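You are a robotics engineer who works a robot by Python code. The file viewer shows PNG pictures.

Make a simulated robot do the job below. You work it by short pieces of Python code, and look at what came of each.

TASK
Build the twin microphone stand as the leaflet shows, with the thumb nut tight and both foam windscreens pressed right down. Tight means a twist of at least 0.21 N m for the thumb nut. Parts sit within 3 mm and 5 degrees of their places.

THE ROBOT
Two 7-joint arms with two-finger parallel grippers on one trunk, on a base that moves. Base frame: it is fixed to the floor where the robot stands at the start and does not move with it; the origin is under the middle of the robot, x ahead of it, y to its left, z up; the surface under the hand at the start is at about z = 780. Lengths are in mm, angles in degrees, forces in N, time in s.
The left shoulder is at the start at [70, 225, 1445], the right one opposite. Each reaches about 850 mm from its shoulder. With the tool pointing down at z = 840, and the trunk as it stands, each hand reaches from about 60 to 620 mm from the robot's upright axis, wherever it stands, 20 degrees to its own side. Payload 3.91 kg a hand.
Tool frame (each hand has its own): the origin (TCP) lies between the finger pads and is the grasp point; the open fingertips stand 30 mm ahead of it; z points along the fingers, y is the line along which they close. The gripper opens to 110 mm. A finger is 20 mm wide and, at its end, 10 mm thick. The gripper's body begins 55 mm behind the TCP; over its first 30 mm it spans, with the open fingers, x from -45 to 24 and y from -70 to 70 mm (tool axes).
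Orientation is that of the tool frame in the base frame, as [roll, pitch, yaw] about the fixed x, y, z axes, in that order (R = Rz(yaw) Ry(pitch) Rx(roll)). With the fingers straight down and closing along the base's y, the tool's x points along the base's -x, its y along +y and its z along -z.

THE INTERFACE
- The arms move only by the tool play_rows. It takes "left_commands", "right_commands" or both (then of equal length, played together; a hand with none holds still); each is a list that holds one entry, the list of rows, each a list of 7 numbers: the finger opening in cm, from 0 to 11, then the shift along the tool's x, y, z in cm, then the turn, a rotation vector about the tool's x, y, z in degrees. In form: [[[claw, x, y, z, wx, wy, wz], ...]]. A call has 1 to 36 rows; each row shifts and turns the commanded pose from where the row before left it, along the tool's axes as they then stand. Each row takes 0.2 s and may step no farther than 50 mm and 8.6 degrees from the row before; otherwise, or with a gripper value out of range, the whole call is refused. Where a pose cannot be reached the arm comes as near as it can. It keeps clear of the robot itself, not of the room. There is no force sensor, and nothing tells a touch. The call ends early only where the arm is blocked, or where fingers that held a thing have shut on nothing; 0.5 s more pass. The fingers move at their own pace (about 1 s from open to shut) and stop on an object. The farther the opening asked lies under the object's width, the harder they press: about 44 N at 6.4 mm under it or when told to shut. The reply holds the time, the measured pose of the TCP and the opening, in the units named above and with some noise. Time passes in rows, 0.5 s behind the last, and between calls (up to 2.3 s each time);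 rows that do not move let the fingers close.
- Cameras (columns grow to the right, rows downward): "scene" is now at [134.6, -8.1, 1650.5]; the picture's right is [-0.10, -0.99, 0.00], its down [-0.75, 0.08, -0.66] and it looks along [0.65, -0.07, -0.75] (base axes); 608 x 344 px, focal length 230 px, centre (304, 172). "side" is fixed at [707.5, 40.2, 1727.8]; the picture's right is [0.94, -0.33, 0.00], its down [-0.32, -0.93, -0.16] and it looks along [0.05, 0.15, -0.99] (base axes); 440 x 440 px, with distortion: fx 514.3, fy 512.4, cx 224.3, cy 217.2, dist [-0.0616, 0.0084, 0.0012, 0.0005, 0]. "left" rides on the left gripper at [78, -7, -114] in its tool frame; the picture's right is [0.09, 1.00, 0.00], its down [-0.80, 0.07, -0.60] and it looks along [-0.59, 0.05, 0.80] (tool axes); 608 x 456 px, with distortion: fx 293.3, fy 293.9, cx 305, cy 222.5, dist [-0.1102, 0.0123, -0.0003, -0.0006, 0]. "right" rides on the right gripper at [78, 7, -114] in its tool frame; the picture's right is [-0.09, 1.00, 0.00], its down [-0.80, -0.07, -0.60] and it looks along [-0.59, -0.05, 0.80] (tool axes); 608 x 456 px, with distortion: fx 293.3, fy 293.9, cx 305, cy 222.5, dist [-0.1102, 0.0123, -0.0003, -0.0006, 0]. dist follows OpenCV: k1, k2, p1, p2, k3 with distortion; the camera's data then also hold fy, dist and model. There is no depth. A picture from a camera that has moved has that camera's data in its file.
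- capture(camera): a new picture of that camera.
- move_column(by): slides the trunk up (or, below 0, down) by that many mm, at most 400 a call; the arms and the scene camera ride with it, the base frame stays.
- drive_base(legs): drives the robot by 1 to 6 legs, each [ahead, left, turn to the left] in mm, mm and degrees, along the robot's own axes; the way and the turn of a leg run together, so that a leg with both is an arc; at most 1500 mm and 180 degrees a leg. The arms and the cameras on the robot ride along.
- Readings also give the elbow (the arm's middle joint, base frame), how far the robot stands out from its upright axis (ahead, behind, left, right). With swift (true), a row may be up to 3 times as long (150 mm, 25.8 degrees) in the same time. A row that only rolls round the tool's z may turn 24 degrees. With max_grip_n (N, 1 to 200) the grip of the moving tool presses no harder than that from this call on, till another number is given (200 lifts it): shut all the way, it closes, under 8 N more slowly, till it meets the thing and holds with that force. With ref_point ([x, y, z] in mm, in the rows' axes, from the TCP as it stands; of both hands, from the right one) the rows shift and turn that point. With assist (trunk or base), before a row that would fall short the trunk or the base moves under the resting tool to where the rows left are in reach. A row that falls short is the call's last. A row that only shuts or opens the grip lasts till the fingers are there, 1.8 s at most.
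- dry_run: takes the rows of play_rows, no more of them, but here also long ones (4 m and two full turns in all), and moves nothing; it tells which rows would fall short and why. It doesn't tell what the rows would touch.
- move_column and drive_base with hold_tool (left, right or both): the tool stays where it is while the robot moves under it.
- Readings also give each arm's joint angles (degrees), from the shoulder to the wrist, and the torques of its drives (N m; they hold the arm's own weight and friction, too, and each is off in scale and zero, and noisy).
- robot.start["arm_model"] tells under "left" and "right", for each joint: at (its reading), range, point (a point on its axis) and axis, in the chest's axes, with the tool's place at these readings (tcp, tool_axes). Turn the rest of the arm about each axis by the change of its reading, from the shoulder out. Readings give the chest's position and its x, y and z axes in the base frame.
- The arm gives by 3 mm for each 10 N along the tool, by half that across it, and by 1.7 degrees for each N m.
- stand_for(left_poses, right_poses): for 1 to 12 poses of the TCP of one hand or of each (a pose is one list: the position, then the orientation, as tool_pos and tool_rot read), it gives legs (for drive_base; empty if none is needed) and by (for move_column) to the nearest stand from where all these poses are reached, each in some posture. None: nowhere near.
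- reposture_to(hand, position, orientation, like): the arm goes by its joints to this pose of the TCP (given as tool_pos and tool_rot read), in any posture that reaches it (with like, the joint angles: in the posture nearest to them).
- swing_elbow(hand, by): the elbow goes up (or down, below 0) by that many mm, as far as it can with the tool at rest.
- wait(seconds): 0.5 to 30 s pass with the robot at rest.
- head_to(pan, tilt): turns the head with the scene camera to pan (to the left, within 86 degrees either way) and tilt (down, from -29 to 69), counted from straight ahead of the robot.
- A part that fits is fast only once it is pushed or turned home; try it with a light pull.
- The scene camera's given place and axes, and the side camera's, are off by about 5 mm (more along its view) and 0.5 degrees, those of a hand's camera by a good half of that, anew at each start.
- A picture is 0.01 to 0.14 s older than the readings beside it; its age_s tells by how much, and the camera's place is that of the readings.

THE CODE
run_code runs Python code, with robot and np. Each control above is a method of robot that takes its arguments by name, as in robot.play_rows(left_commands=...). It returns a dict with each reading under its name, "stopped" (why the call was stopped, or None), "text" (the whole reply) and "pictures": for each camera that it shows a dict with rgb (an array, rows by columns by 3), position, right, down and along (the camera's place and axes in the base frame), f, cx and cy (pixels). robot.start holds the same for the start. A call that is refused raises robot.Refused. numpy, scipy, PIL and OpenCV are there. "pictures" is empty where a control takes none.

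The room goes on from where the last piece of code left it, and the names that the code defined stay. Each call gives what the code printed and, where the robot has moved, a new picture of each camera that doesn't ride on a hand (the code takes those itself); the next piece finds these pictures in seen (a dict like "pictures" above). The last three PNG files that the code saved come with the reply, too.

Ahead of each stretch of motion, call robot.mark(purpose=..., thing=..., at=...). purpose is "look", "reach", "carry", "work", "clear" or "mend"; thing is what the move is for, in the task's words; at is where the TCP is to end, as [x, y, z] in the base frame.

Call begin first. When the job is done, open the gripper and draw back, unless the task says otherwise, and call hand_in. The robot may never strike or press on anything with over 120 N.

Request:
begin()

```text
The code runs in /workdir/runs/start0.
time: 0.0
left_tool_pos: [446.5, 145.3, 982.9]
left_tool_rot: [-180.0, -0.1, -179.9]
left_gripper_width: 109.9
left_joint angles: [0.5, -0.3, -11.6, 97.2, -1.6, -97.7, 13.1]
left_joint torques: [8.52, -0.93, -0.18, 9.17, 0.13, -0.04, -0.16]
left_elbow: [90.3, 218.7, 1145.3]
right_tool_pos: [421.3, -139.1, 962.1]
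right_tool_rot: [-179.9, -0.1, 180.0]
right_gripper_width: 110.0
right_joint angles: [-4.0, 0.9, -13.8, 98.7, -0.8, -94.5, 14.6]
right_joint torques: [7.41, -1.8, 0.27, 8.55, -0.06, 0.02, 0.06]
right_elbow: [69.6, -224.0, 1143.5]
trunk travel left (down, up): [-940.0, 0.0]
robot x, y, heading: [3.0, 2.2, 0.1]
stands out: [492.0, 265.0, 280.0, 282.0]
chest position: [3.6, -0.2, 1445.7]
chest axes: [[1.0, 0.0, -0.0028], [0.0, 1.0, 0.0], [0.0028, 0.0, 1.0]]
head pan, tilt: [-5.8, 48.8]
at 0 s; pictures: scene, side
```

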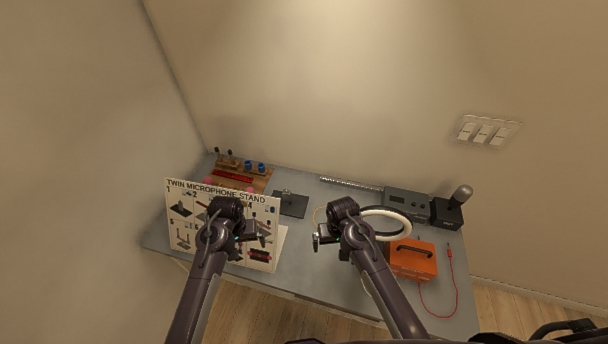

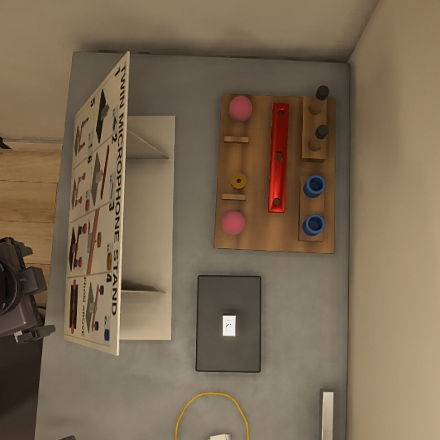

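```python
from PIL import Image
import cv2
print(robot.start.keys())
print(robot.start['arm_model'])
def save(p,name,s=1,box=None):
    im=Image.fromarray(p['rgb'] if isinstance(p,dict) else p)
    if box: im=im.crop(box)
    if s!=1: im=im.resize((int(im.width*s),int(im.height*s)),Image.LANCZOS)
    im.save(name)
L=robot.capture(camera='left');R=robot.capture(camera='right')
print(L['text'])
print({k:v for k,v in L['pictures']['left'].items() if k!='rgb'})
save(L['pictures']['left'],'l.png',2);save(R['pictures']['right'],'r.png',2)
save(robot.start['pictures']['scene'],'s.png',5,(140,130,350,290))
```

```text
dict_keys(['stopped', 'text', 'time', 'left_tool_pos', 'left_tool_rot', 'left_gripper_width', 'left_joint angles', 'left_joint torques', 'left_elbow', 'right_tool_pos', 'right_tool_rot', 'right_gripper_width', 'right_joint angles', 'right_joint torques', 'right_elbow', 'trunk travel left (down, up)', 'robot x, y, heading', 'stands out', 'chest position', 'chest axes', 'head pan, tilt', 'pictures', 'arm_model'])
{'left': {'at': [0.49, -0.29, -11.56, 97.25, -1.56, -97.68, 13.1], 'range': [[-66.0, 170.0], [-23.0, 147.0], [-147.0, 147.0], [2.0, 144.0], [-84.0, 84.0], [-115.0, 115.0], [-172.0, 172.0]], 'point': [[65.9, 155.0, 0.4], [65.9, 225.0, 0.4], [67.0, 224.5, -89.6], [88.9, 219.5, -299.4], [368.2, 162.4, -279.8], [440.5, 145.6, -269.4], [440.8, 145.6, -324.4]], 'axis': [[0.0, -1.0, 0.0], [0.9999, 0.0, 0.0113], [-0.0113, 0.0051, 0.9999], [-0.2004, -0.9797, 0.0027], [-0.1348, 0.0303, 0.9904], [-0.2267, -0.974, -0.001], [-0.0047, 0.0, 1.0]], 'slides': [False, False, False, False, False, False, False], 'tcp': [441.4, 145.5, -459.4], 'tool_axes': [[-1.0, 0.0001, -0.0047], [0.0001, 1.0, 0.0], [0.0047, 0.0, -1.0]]}, 'right': {'at': [-3.95, 0.93, -13.8, 98.71, -0.75, -94.54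, 14.58], 'range': [[-66.0, 170.0], [-23.0, 147.0], [-147.0, 147.0], [2.0, 144.0], [-84.0, 84.0], [-115.0, 115.0], [-172.0, 172.0]], 'point': [[65.9, -155.0, 0.4], [65.9, -225.0, 0.4], [60.0, -226.5, -89.4], [65.5, -225.1, -300.3], [342.9, -156.8, -296.3], [415.2, -138.0, -290.1], [415.5, -138.0, -345.1]], 'axis': [[0.0, -1.0, 0.0], [-0.9978, 0.0, 0.0661], [-0.0661, -0.0163, -0.9977], [0.2391, -0.971, 0.0], [0.0813, 0.02, -0.9965], [0.2518, -0.9678, 0.0011], [0.0047, 0.0001, -1.0]], 'slides': [False, False, False, False, False, False, False], 'tcp': [416.1, -138.0, -480.1], 'tool_axes': [[-1.0, 0.0, -0.0047], [0.0, 1.0, 0.0001], [0.0047, 0.0001, -1.0]]}}
taken
{'position': array([ 369. ,  138.1, 1096. ]), 'right': array([-0.087 ,  0.9962, -0.001 ]), 'down': array([0.8014, 0.0706, 0.594 ]), 'along': array([ 0.5918,  0.0509, -0.8045]), 'f': 293.3, 'cx': 305.0, 'cy': 222.5, 'fy': 293.9, 'dist': array([-0.1102,  0.0123, -0.0003, -0.0006,  0.    ]), 'model': 'radial', 'age_s': 0.088}
at 0 s; pictures: l.png, r.png, s.png
```

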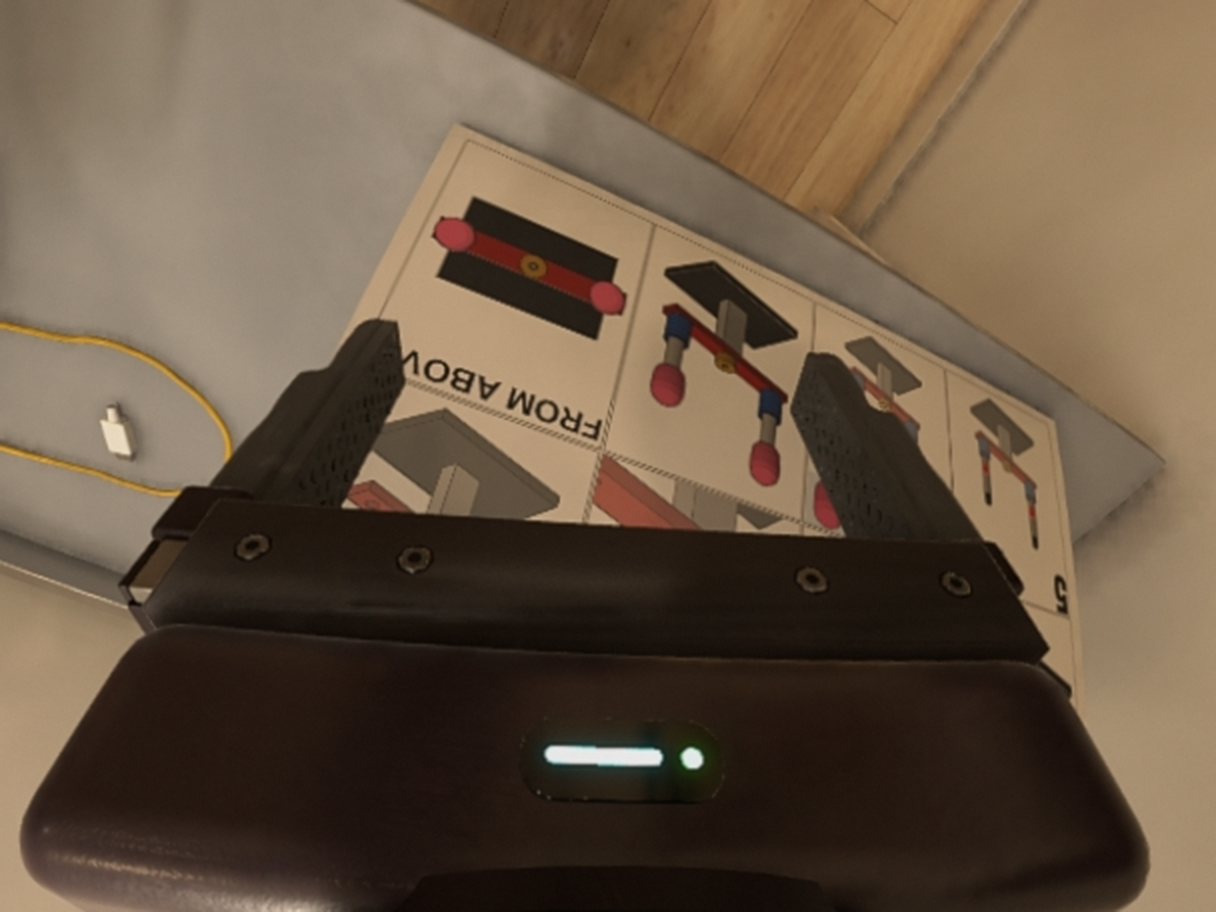

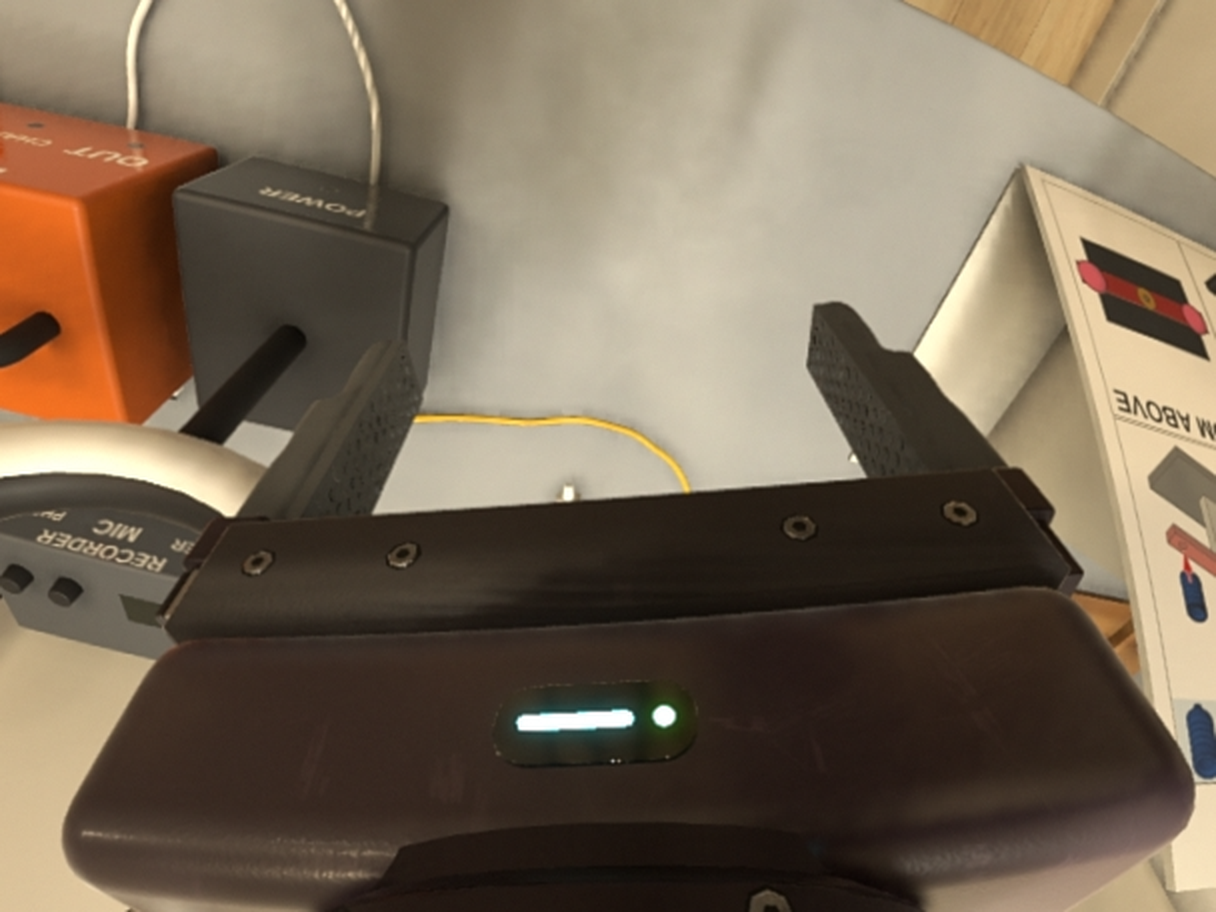

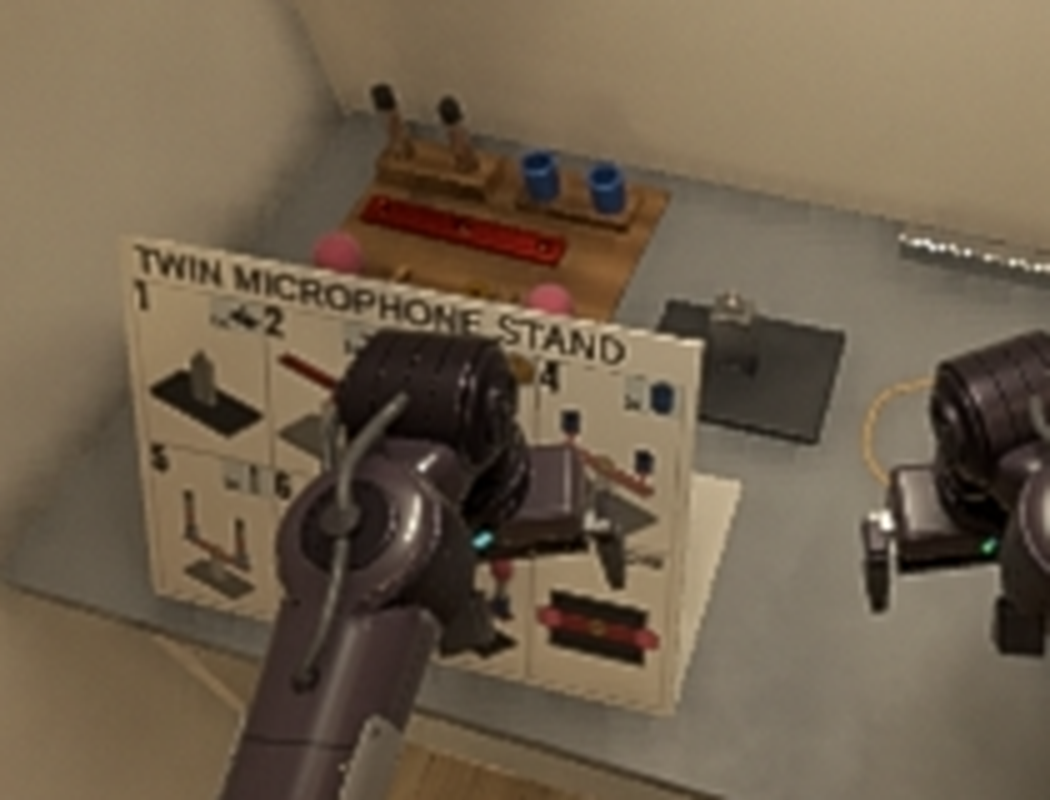

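```python
def cap(c,n=1):
    ps=[robot.capture(camera=c)['pictures'][c] for i in range(n)]
    p=dict(ps[-1]); p['rgb']=np.mean([q['rgb'].astype(float) for q in ps],0).round().astype(np.uint8)
    for k in ('position','right','down','along'): p[k]=np.mean([q[k] for q in ps],0)
    return p
S0=cap('side',8);C0=cap('scene',8);L0=cap('left',6);R0=cap('right',6)
print({k:v for k,v in S0.items() if k!='rgb'});print({k:v for k,v in C0.items() if k!='rgb'})
save(S0,'a.png',3)
save(S0,'b.png',7,(190,75,350,265))
print(robot.capture(camera='side').keys())
```

```text
{'position': array([ 707.5,   40.2, 1727.8]), 'right': array([ 0.9447, -0.3278,  0.    ]), 'down': array([-0.3237, -0.933 , -0.1574]), 'along': array([ 0.0516,  0.1487, -0.9875]), 'f': 514.3, 'cx': 224.3, 'cy': 217.2, 'fy': 512.4, 'dist': array([-0.0616,  0.0084,  0.0012,  0.0005,  0.    ]), 'model': 'radial', 'age_s': 0.107}
{'position': array([ 134.6,   -8.1, 1650.5]), 'right': array([-1.011e-01, -9.949e-01,  3.000e-04]), 'down': array([-0.7509,  0.0761, -0.656 ]), 'along': array([ 0.6526, -0.0666, -0.7547]), 'f': 230.4, 'cx': 304.0, 'cy': 172.0, 'age_s': 0.101}
dict_keys(['stopped', 'text', 'taken', 'pictures'])
at 0 s; pictures: a.png, b.png
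```

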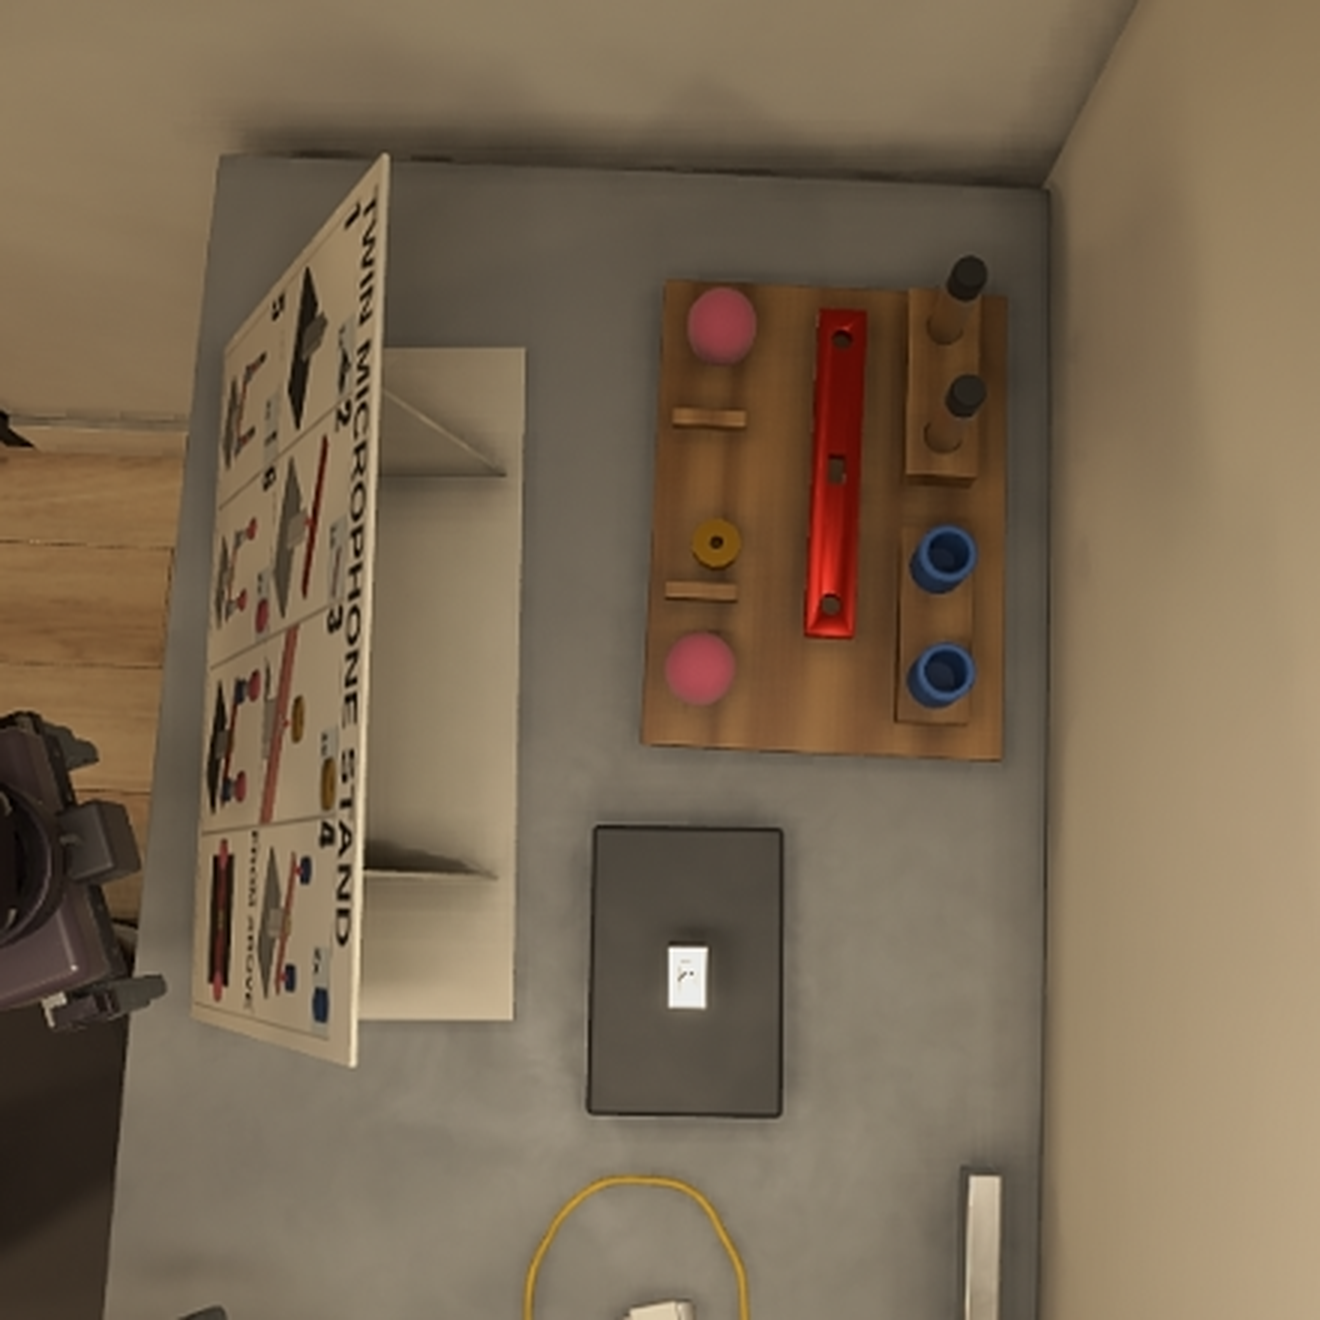

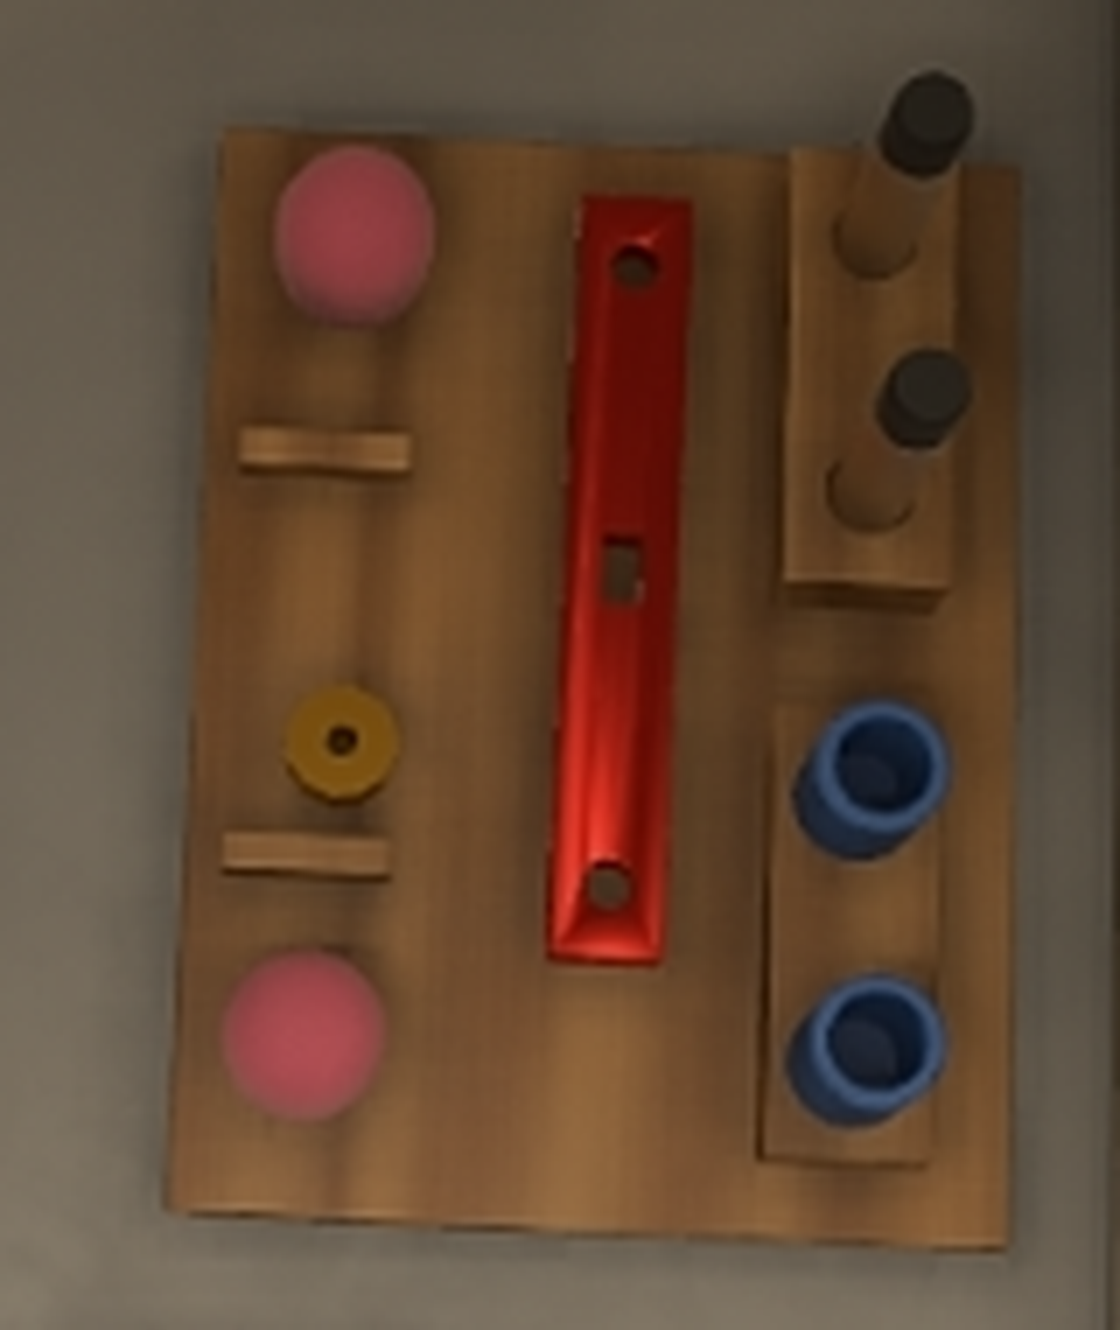

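```python
from scipy.spatial.transform import Rotation as Rot
from scipy.optimize import least_squares
np.set_printoptions(precision=2,suppress=True,linewidth=150)
def KD(p):
    K=np.array([[p['f'],0,p['cx']],[0,p.get('fy',p['f']),p['cy']],[0,0,1.]])
    return K,np.array(p.get('dist',np.zeros(5)),float)
def CR(p):
    M=np.array([p['right'],p['down'],p['along']],float).T
    u,s,vt=np.linalg.svd(M);return u@vt
def ray(p,uv):
    K,D=KD(p)
    x=cv2.undistortPointsIter(np.array(uv,float).reshape(-1,1,2),K,D,None,None,(3,50,1e-9)).reshape(-1,2)
    d=np.c_[x,np.ones(len(x))]@CR(p).T
    d/=np.linalg.norm(d,axis=1)[:,None]
    return d[0] if np.ndim(uv)==1 else d
def bp(p,uv,z):
    d=ray(p,uv);o=np.array(p['position'])
    return o+d*((z-o[2])/d[...,2])[...,None]
def proj(p,X):
    K,D=KD(p);X=np.array(X,float)
    c=(X.reshape(-1,3)-p['position'])@CR(p)
    x=c[:,0]/c[:,2];y=c[:,1]/c[:,2];r2=x*x+y*y
    k=1+D[0]*r2+D[1]*r2*r2+D[4]*r2**3
    xd=x*k+2*D[2]*x*y+D[3]*(r2+2*x*x);yd=y*k+D[2]*(r2+2*y*y)+2*D[3]*x*y
    uv=np.c_[K[0,0]*xd+K[0,2],K[1,1]*yd+K[1,2]]
    uv[c[:,2]<=0]=-1e4
    return uv.reshape(X.shape[:-1]+(2,))
def tri(obs):
    A=np.zeros((3,3));b=np.zeros(3)
    for p,uv in obs:
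        d=ray(p,uv);M=np.eye(3)-np.outer(d,d);A+=M;b+=M@p['position']
    X=np.linalg.solve(A,b)
    return X,[np.round(proj(p,X)-uv,1) for p,uv in obs]
def un(uv,s,o=(0,0)): return (np.array(uv,float)+.5)/s-.5+np.array(o)
sc=lambda *uv:un(uv,5,(140,130)); sd=lambda *uv:un(uv,3); sb=lambda *uv:un(uv,7,(190,75))
P={}
for n,a,b in [('TL',(120,236),(386,153)),('TR',(703,342),(352,1066)),('BR',(672,715),(192,1017)),('BL',(157,597),(224,349)),('stud',(733,297),(686,975)),('baseFR',(845,333),(782,1115)),('baseNR',(818,440),(588,1113)),('mic1',(382,92),(968,273)),('mic2',(449,104),(966,393)),('clip1',(539,160),(948,553)),('clip2',(606,174),(946,671)),('trayFR',(671,192),(1002,760)),('barc',(463,228),(837,468)),('ws1',(338,255),(722,326)),('tablecorner',(345,112),(1047,190)),('tabNL',(3,578),(219,156))]:
    X,e=tri([(C0,sc(*a)),(S0,sd(*b))]);P[n]=X;print(n,X,e)
def rect(p,o,u,v,W,H):
    a,b=np.meshgrid(np.linspace(0,1,W),np.linspace(0,1,H))
    X=o+a[...,None]*u+b[...,None]*v
    uv=proj(p,X).astype(np.float32)
    return cv2.remap(p['rgb'],uv[...,0],uv[...,1],cv2.INTER_CUBIC)
for p,n in[(S0,'a.png'),(L0,'b.png'),(R0,'c.png')]:
    save(rect(p,P['TL'],P['TR']-P['TL'],P['BL']-P['TL'],1400,900),n)
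```

```text
TL [ 692.44  423.13 1036.43] [array([0.3, 0. ]), array([-0.3, -0.6])]
TR [ 553.16   20.79 1051.18] [array([ 1.1, -0.2]), array([-1.1, -2.5])]
BR [412.58  68.8  794.52] [array([ 0.6, -0.1]), array([-0.5, -1.1])]
BL [546.69 469.   777.8 ] [array([ 0.1, -0. ]), array([-0.1, -0.2])]
stud [699.88   3.25 900.69] [array([ 0.9, -0.2]), array([-0.9, -2.1])]
baseFR [725.18 -94.35 801.15] [array([ 1.2, -0.3]), array([-1.3, -2.9])]
baseNR [618.92 -57.84 801.97] [array([ 0.9, -0.2]), array([-0.8, -2. ])]
mic1 [983.18 324.51 892.7 ] [array([1., 0.]), array([-1. , -2.3])]
mic2 [954.24 256.43 898.1 ] [array([ 1.1, -0. ]), array([-1.2, -2.6])]
clip1 [924.64 181.05 845.05] [array([ 1. , -0.1]), array([-1.1, -2.3])]
clip2 [898.12 115.87 846.89] [array([ 1. , -0.1]), array([-1.2, -2.5])]
trayFR [923.95  58.73 786.89] [array([ 1.1, -0.2]), array([-1.4, -2.9])]
barc [891.27 262.64 792.22] [array([ 0.8, -0. ]), array([-0.9, -1.8])]
ws1 [851.18 368.23 812.67] [array([1., 0.]), array([-1., -2.])]
tablecorner [1097.37  411.52  764.52] [array([1.9, 0.1]), array([-2. , -4.3])]
tabNL [580.12 603.87 767.83] [array([-0.7, -0. ]), array([0.6, 1.1])]
at 0 s; pictures: a.png, b.png, c.png
```

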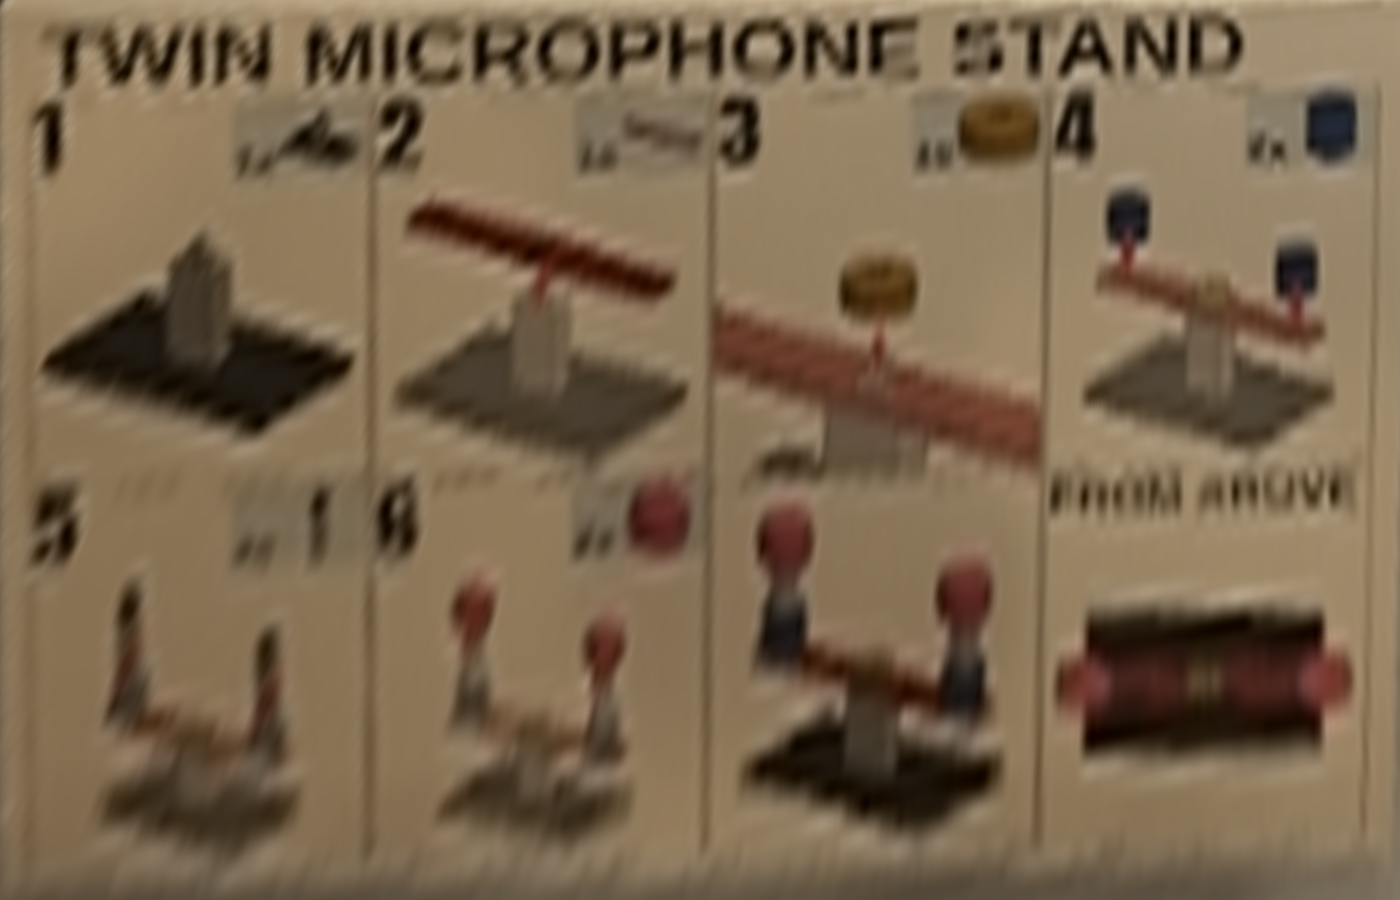

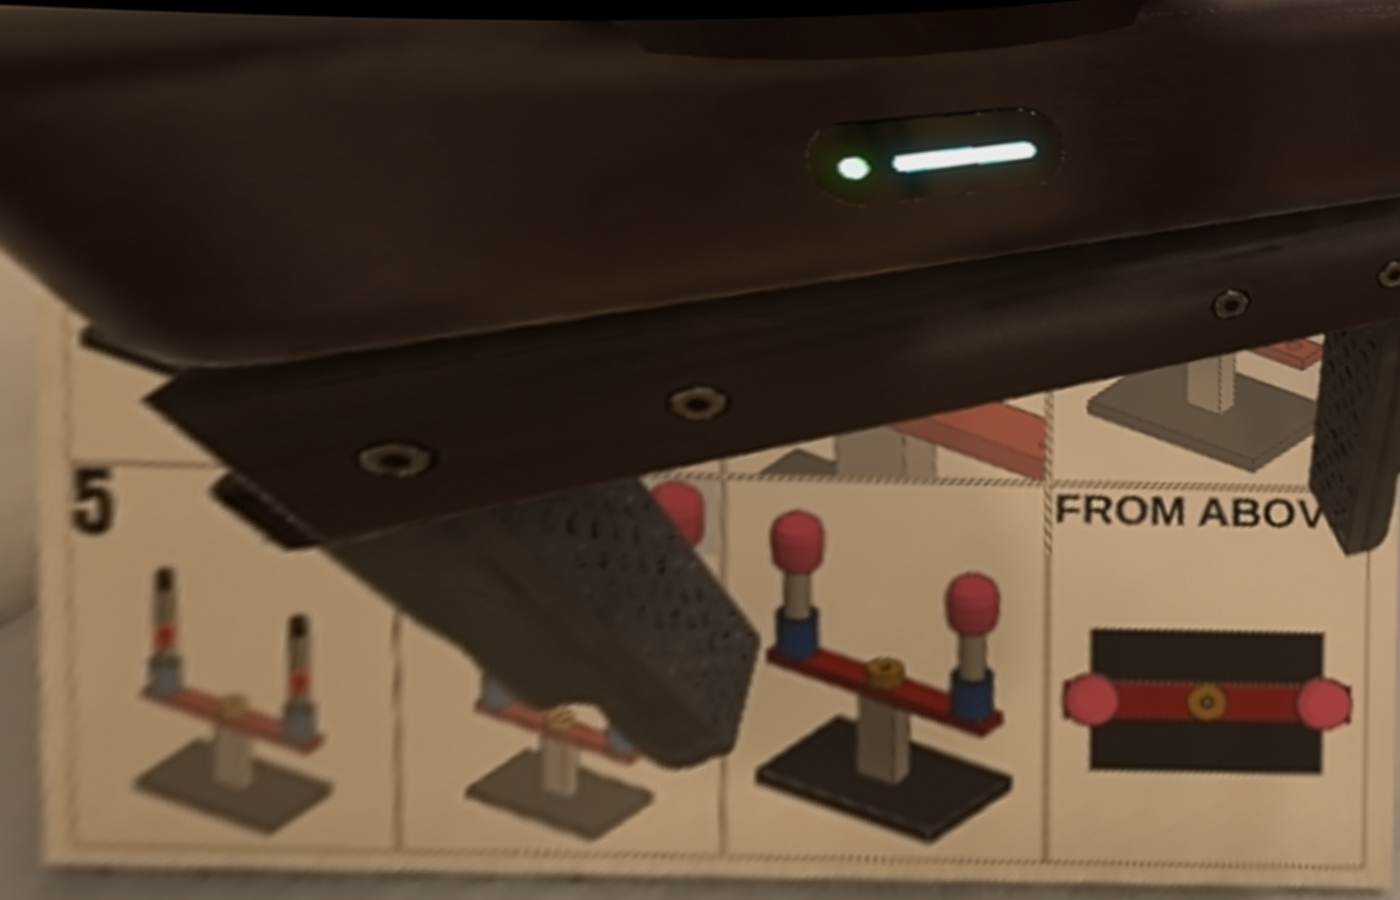

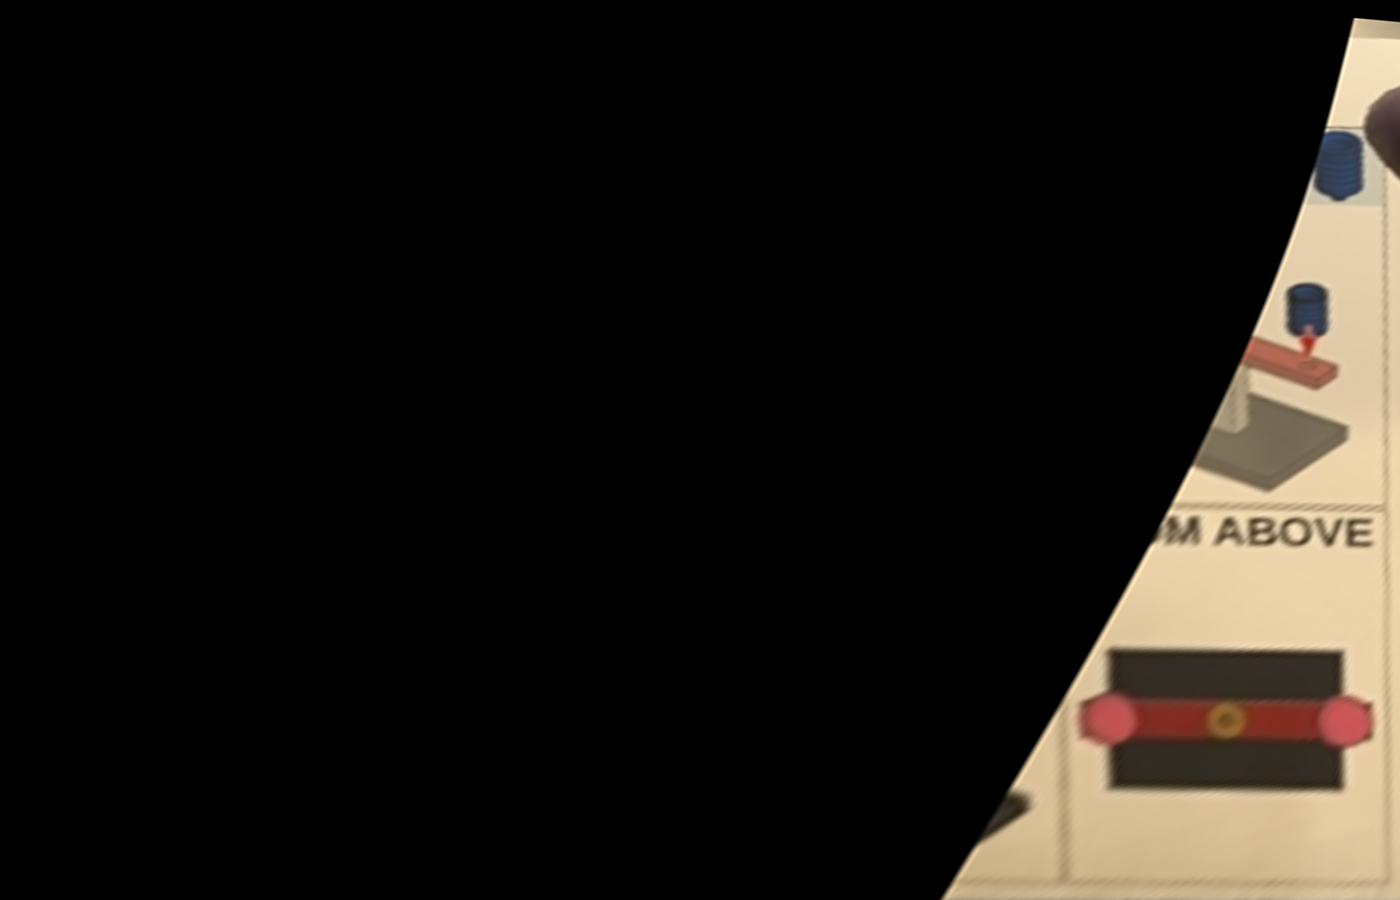

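```python
def gam(p,g=0.6): return (255*(p['rgb']/255.)**g).astype(np.uint8)
save(gam(C0,.7),'a.png',3.5,(100,130,520,344))
save(gam(S0,.45),'b.png',4,(0,120,140,440))
r=robot.stand_for(left_poses=[[983,324,880,180,0,160],[925,181,840,180,0,160],[851,368,825,180,0,160],[700,3,900,180,0,160],[671,-77,1050,180,0,160]]);print(r)
r=robot.stand_for(right_poses=[[983,324,880,180,0,160],[925,181,840,180,0,160],[851,368,825,180,0,160],[700,3,900,180,0,160],[671,-77,1050,180,0,160]]);print(r)
print(robot.dry_run(left_commands=[[[11,0,0,-15,0,0,0],[11,-10,0,0,0,0,0]]]))
print([m for m in dir(robot) if not m.startswith('_')])
```

```text
{'stopped': None, 'text': 'legs: [[300.0, 75.0, 0.0], [0.0, 0.0, -15.0]]\nby: -300.0', 'legs': [[300.0, 75.0, 0.0], [0.0, 0.0, -15.0]], 'by': -300.0, 'pictures': {}}
{'stopped': None, 'text': 'legs: [[375.0, 300.0, 0.0], [0.0, 0.0, 30.0]]\nby: -200.0', 'legs': [[375.0, 300.0, 0.0], [0.0, 0.0, 30.0]], 'by': -200.0, 'pictures': {}}
{'stopped': None, 'text': "left hand would fall short: row 1, 2 (row 1: the arm would meet the robot's body; short by 109.0 mm and 0.0 degrees; another posture of the arm reaches the last pose; with assist the robot looks for a place from which the rows are in reach)", 'left hand would fall short': "row 1, 2 (row 1: the arm would meet the robot's body; short by 109.0 mm and 0.0 degrees; another posture of the arm reaches the last pose; with assist the robot looks for a place from which the rows are in reach)", 'pictures': {}}
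['Refused', 'start']
at 0 s; pictures: scene, side, a.png, b.png
```

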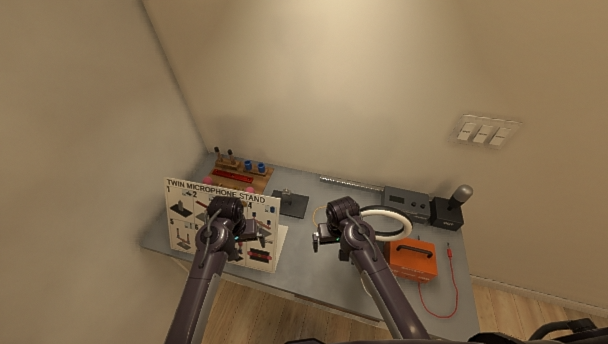

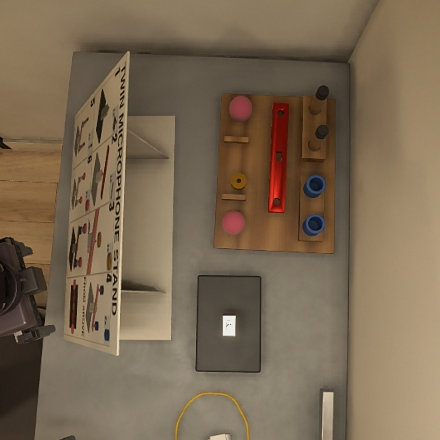

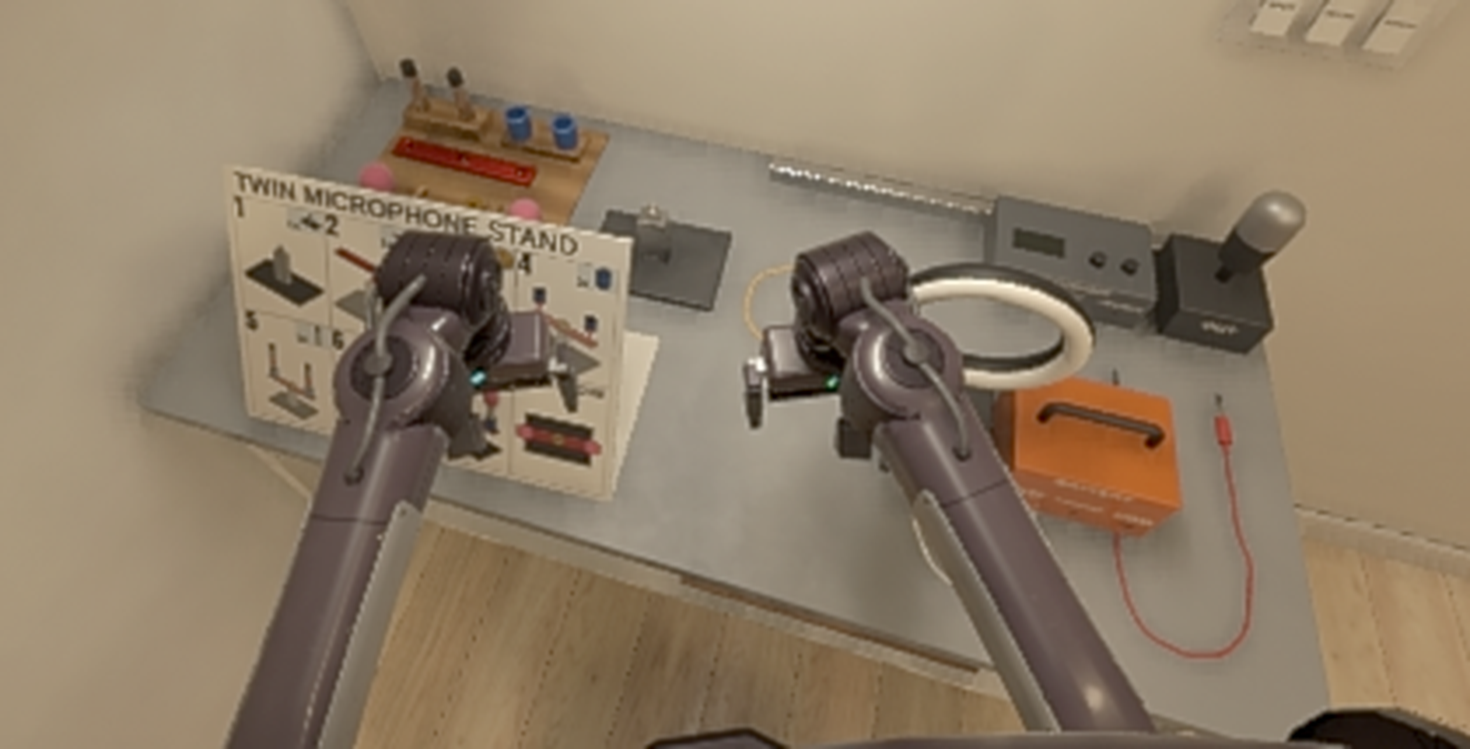

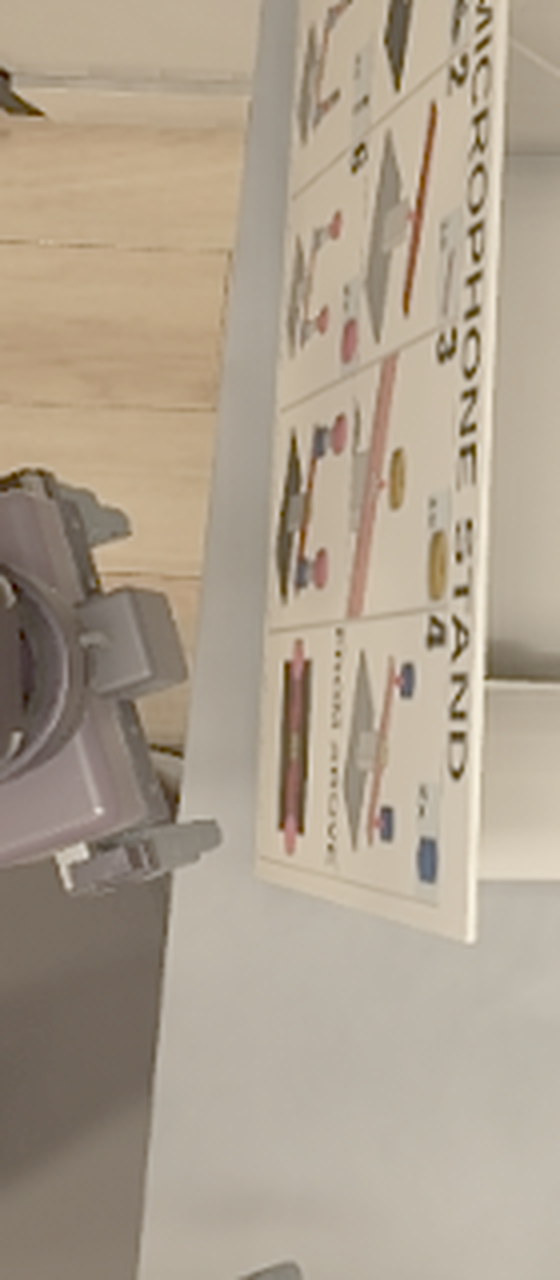

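```python
TH=np.radians(-19.5);U=np.array([np.cos(TH),np.sin(TH),0]);V=np.array([-np.sin(TH),np.cos(TH),0]);Z=np.array([0,0,1.])
T=np.array([U,V,Z]).T
uvz=lambda X:np.array(X)@T
W=lambda *a:T@np.array(a if len(a)==3 else a[0],float)
for n,b,z in [('TL',sd(386,153),1042),('TR',sd(352,1066),1042),('BR',sd(192,1017),782),('BL',sd(224,349),782),('footR',sd(512,1019),782),('footL',sd(525,348),782),('stud',sd(686,975),890),('baseFR',sd(782,1115),792),('baseNR',sd(588,1113),792),('baseFL',sd(784,828),792),('baseNL',sd(594,826),792),('mic1',sb(932,113),895),('mic2',sb(930,390),895),('clip1',sb(884,766),840),('clip2',sb(879,1040),840),('barc',sb(623,570),796),('h1',sb(635,265),796),('h2',sb(607,887),796),('nut',sb(342,740),798),('ws1',sb(355,235),812),('ws2',sb(304,1035),812),('rib1',sb(325,447),796),('rib2',sb(305,853),796),('tabFL',sd(1047,190),780),('tabNL',sd(219,156),780),('tabN',sd(104,1315),780),('tabF',sd(1038,1315),780)]:
    X=bp(S0,b,z);P[n]=X;print(n,X,uvz(X))
s35=lambda *uv:un(uv,3.5,(100,130))
X=bp(R0,un((290,338),2),850);print('pole',X,uvz(X))
for z in (950,1000,1050): print('ring',z,uvz(bp(C0,s35(990,320),z)),uvz(bp(C0,s35(1095,330),z)),uvz(bp(R0,un((270,500),2),z)))
AM=robot.start['arm_model']
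def fk(h,q):
    m=AM[h];Rr=np.eye(3);t=np.zeros(3);pts=[];axs=[]
    for i in range(7):
        p=np.array(m['point'][i]);a=np.array(m['axis'][i]);a=a/np.linalg.norm(a)
        pts.append(Rr@p+t);axs.append(Rr@a)
        Ri=Rot.from_rotvec(a*np.radians(q[i]-m['at'][i])).as_matrix()
        t=Rr@(p-Ri@p)+t;Rr=Rr@Ri
    return Rr@np.array(m['tcp'])+t,Rr@np.array(m['tool_axes']).T,np.array(pts),np.array(axs)
print(fk('left',np.zeros(7)));print(fk('right',np.zeros(7)))
```

```text
TL [ 692.71  418.93 1042.  ] [ 513.14  626.13 1042.  ]
TR [ 551.4    16.97 1042.  ] [ 514.1   200.06 1042.  ]
BR [408.88  66.97 782.  ] [363.08 199.62 782.  ]
BL [547.5  466.62 782.  ] [360.33 622.61 782.  ]
footR [591.85   3.4  782.  ] [556.77 200.77 782.  ]
footL [731.7  402.26 782.  ] [555.46 623.43 782.  ]
stud [700.09  -0.78 890.  ] [660.2  232.96 890.  ]
baseFR [ 725.81 -101.13  792.  ] [717.93 146.95 792.  ]
baseNR [618.24 -62.59 792.  ] [603.67 147.37 792.  ]
baseFL [783.91  57.68 792.  ] [719.69 316.04 792.  ]
baseNL [675.94  96.42 792.  ] [604.98 316.52 792.  ]
mic1 [983.19 318.99 895.  ] [820.32 628.89 895.  ]
mic2 [956.95 252.5  895.  ] [817.77 557.45 895.  ]
clip1 [926.58 177.23 840.  ] [814.28 476.37 840.  ]
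clip2 [900.43 111.9  840.  ] [811.43 406.05 840.  ]
barc [890.45 257.31 796.  ] [753.48 539.79 796.  ]
h1 [923.33 337.17 796.  ] [757.82 626.04 796.  ]
h2 [856.58 177.28 796.  ] [748.27 453.04 796.  ]
nut [803.6  237.31 798.  ] [678.29 491.95 798.  ]
ws1 [851.69 364.48 812.  ] [681.17 627.87 812.  ]
ws2 [767.01 163.93 812.  ] [668.3  410.56 812.  ]
rib1 [826.46 315.84 796.  ] [673.63 573.6  796.  ]
rib2 [784.4 212.  796. ] [668.64 461.67 796.  ]
tabFL [1091.43  395.61  780.  ] [896.77 737.24 780.  ]
tabNL [581.27 599.36 780.  ] [347.86 759.02 780.  ]
tabN [307.13 -82.92 780.  ] [317.19  24.36 780.  ]
tabF [ 829.69 -262.11  780.  ] [869.6   29.88 780.  ]
pole [ 440.45 -277.18  850.  ] [ 507.71 -114.26  850.  ]
ring 950 [ 569.71 -130.35  950.  ] [ 582.64 -228.76  950.  ] [501.87 -76.27 950.  ]
ring 1000 [ 538.29 -118.38 1000.  ] [ 550.3  -209.77 1000.  ] [ 448.22  -48.44 1000.  ]
ring 1050 [ 506.88 -106.41 1050.  ] [ 517.96 -190.78 1050.  ] [ 394.56  -20.62 1050.  ]
(array([  68.3 ,  224.96, -849.67]), array([[-1., -0.,  0.],
       [-0.,  1.,  0.],
       [-0.,  0., -1.]]), array([[  65.9 ,  155.  ,    0.4 ],
       [  65.9 ,  225.  ,    0.4 ],
       [  66.23,  224.96,  -89.61],
       [  86.73,  225.01, -299.61],
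       [  67.53,  224.99, -584.71],
       [  67.78,  225.03, -659.66],
       [  67.97,  225.04, -714.66]]), array([[ 0., -1.,  0.],
       [ 1.,  0.,  0.],
       [-0.,  0.,  1.],
       [ 0., -1.,  0.],
       [ 1.,  0.,  0.],
       [ 0., -1., -0.],
       [-0., -0.,  1.]]))
(array([  68.3 , -225.07, -849.61]), array([[-1.,  0.,  0.],
       [ 0.,  1.,  0.],
       [-0.,  0., -1.]]), array([[  65.9 , -155.  ,    0.4 ],
       [  65.9 , -225.  ,    0.4 ],
       [  66.2 , -225.04,  -89.61],
       [  86.8 , -225.  , -299.57],
       [  67.65, -225.02, -584.64],
       [  67.78, -225.04, -659.6 ],
       [  67.96, -225.06, -714.6 ]]), array([[ 0., -1.,  0.],
       [-1.,  0., -0.],
       [ 0., -0., -1.],
       [ 0., -1.,  0.],
       [-1., -0., -0.],
       [ 0., -1., -0.],
       [ 0.,  0., -1.]]))
at 0 s; pictures: none, as the robot has not moved
```

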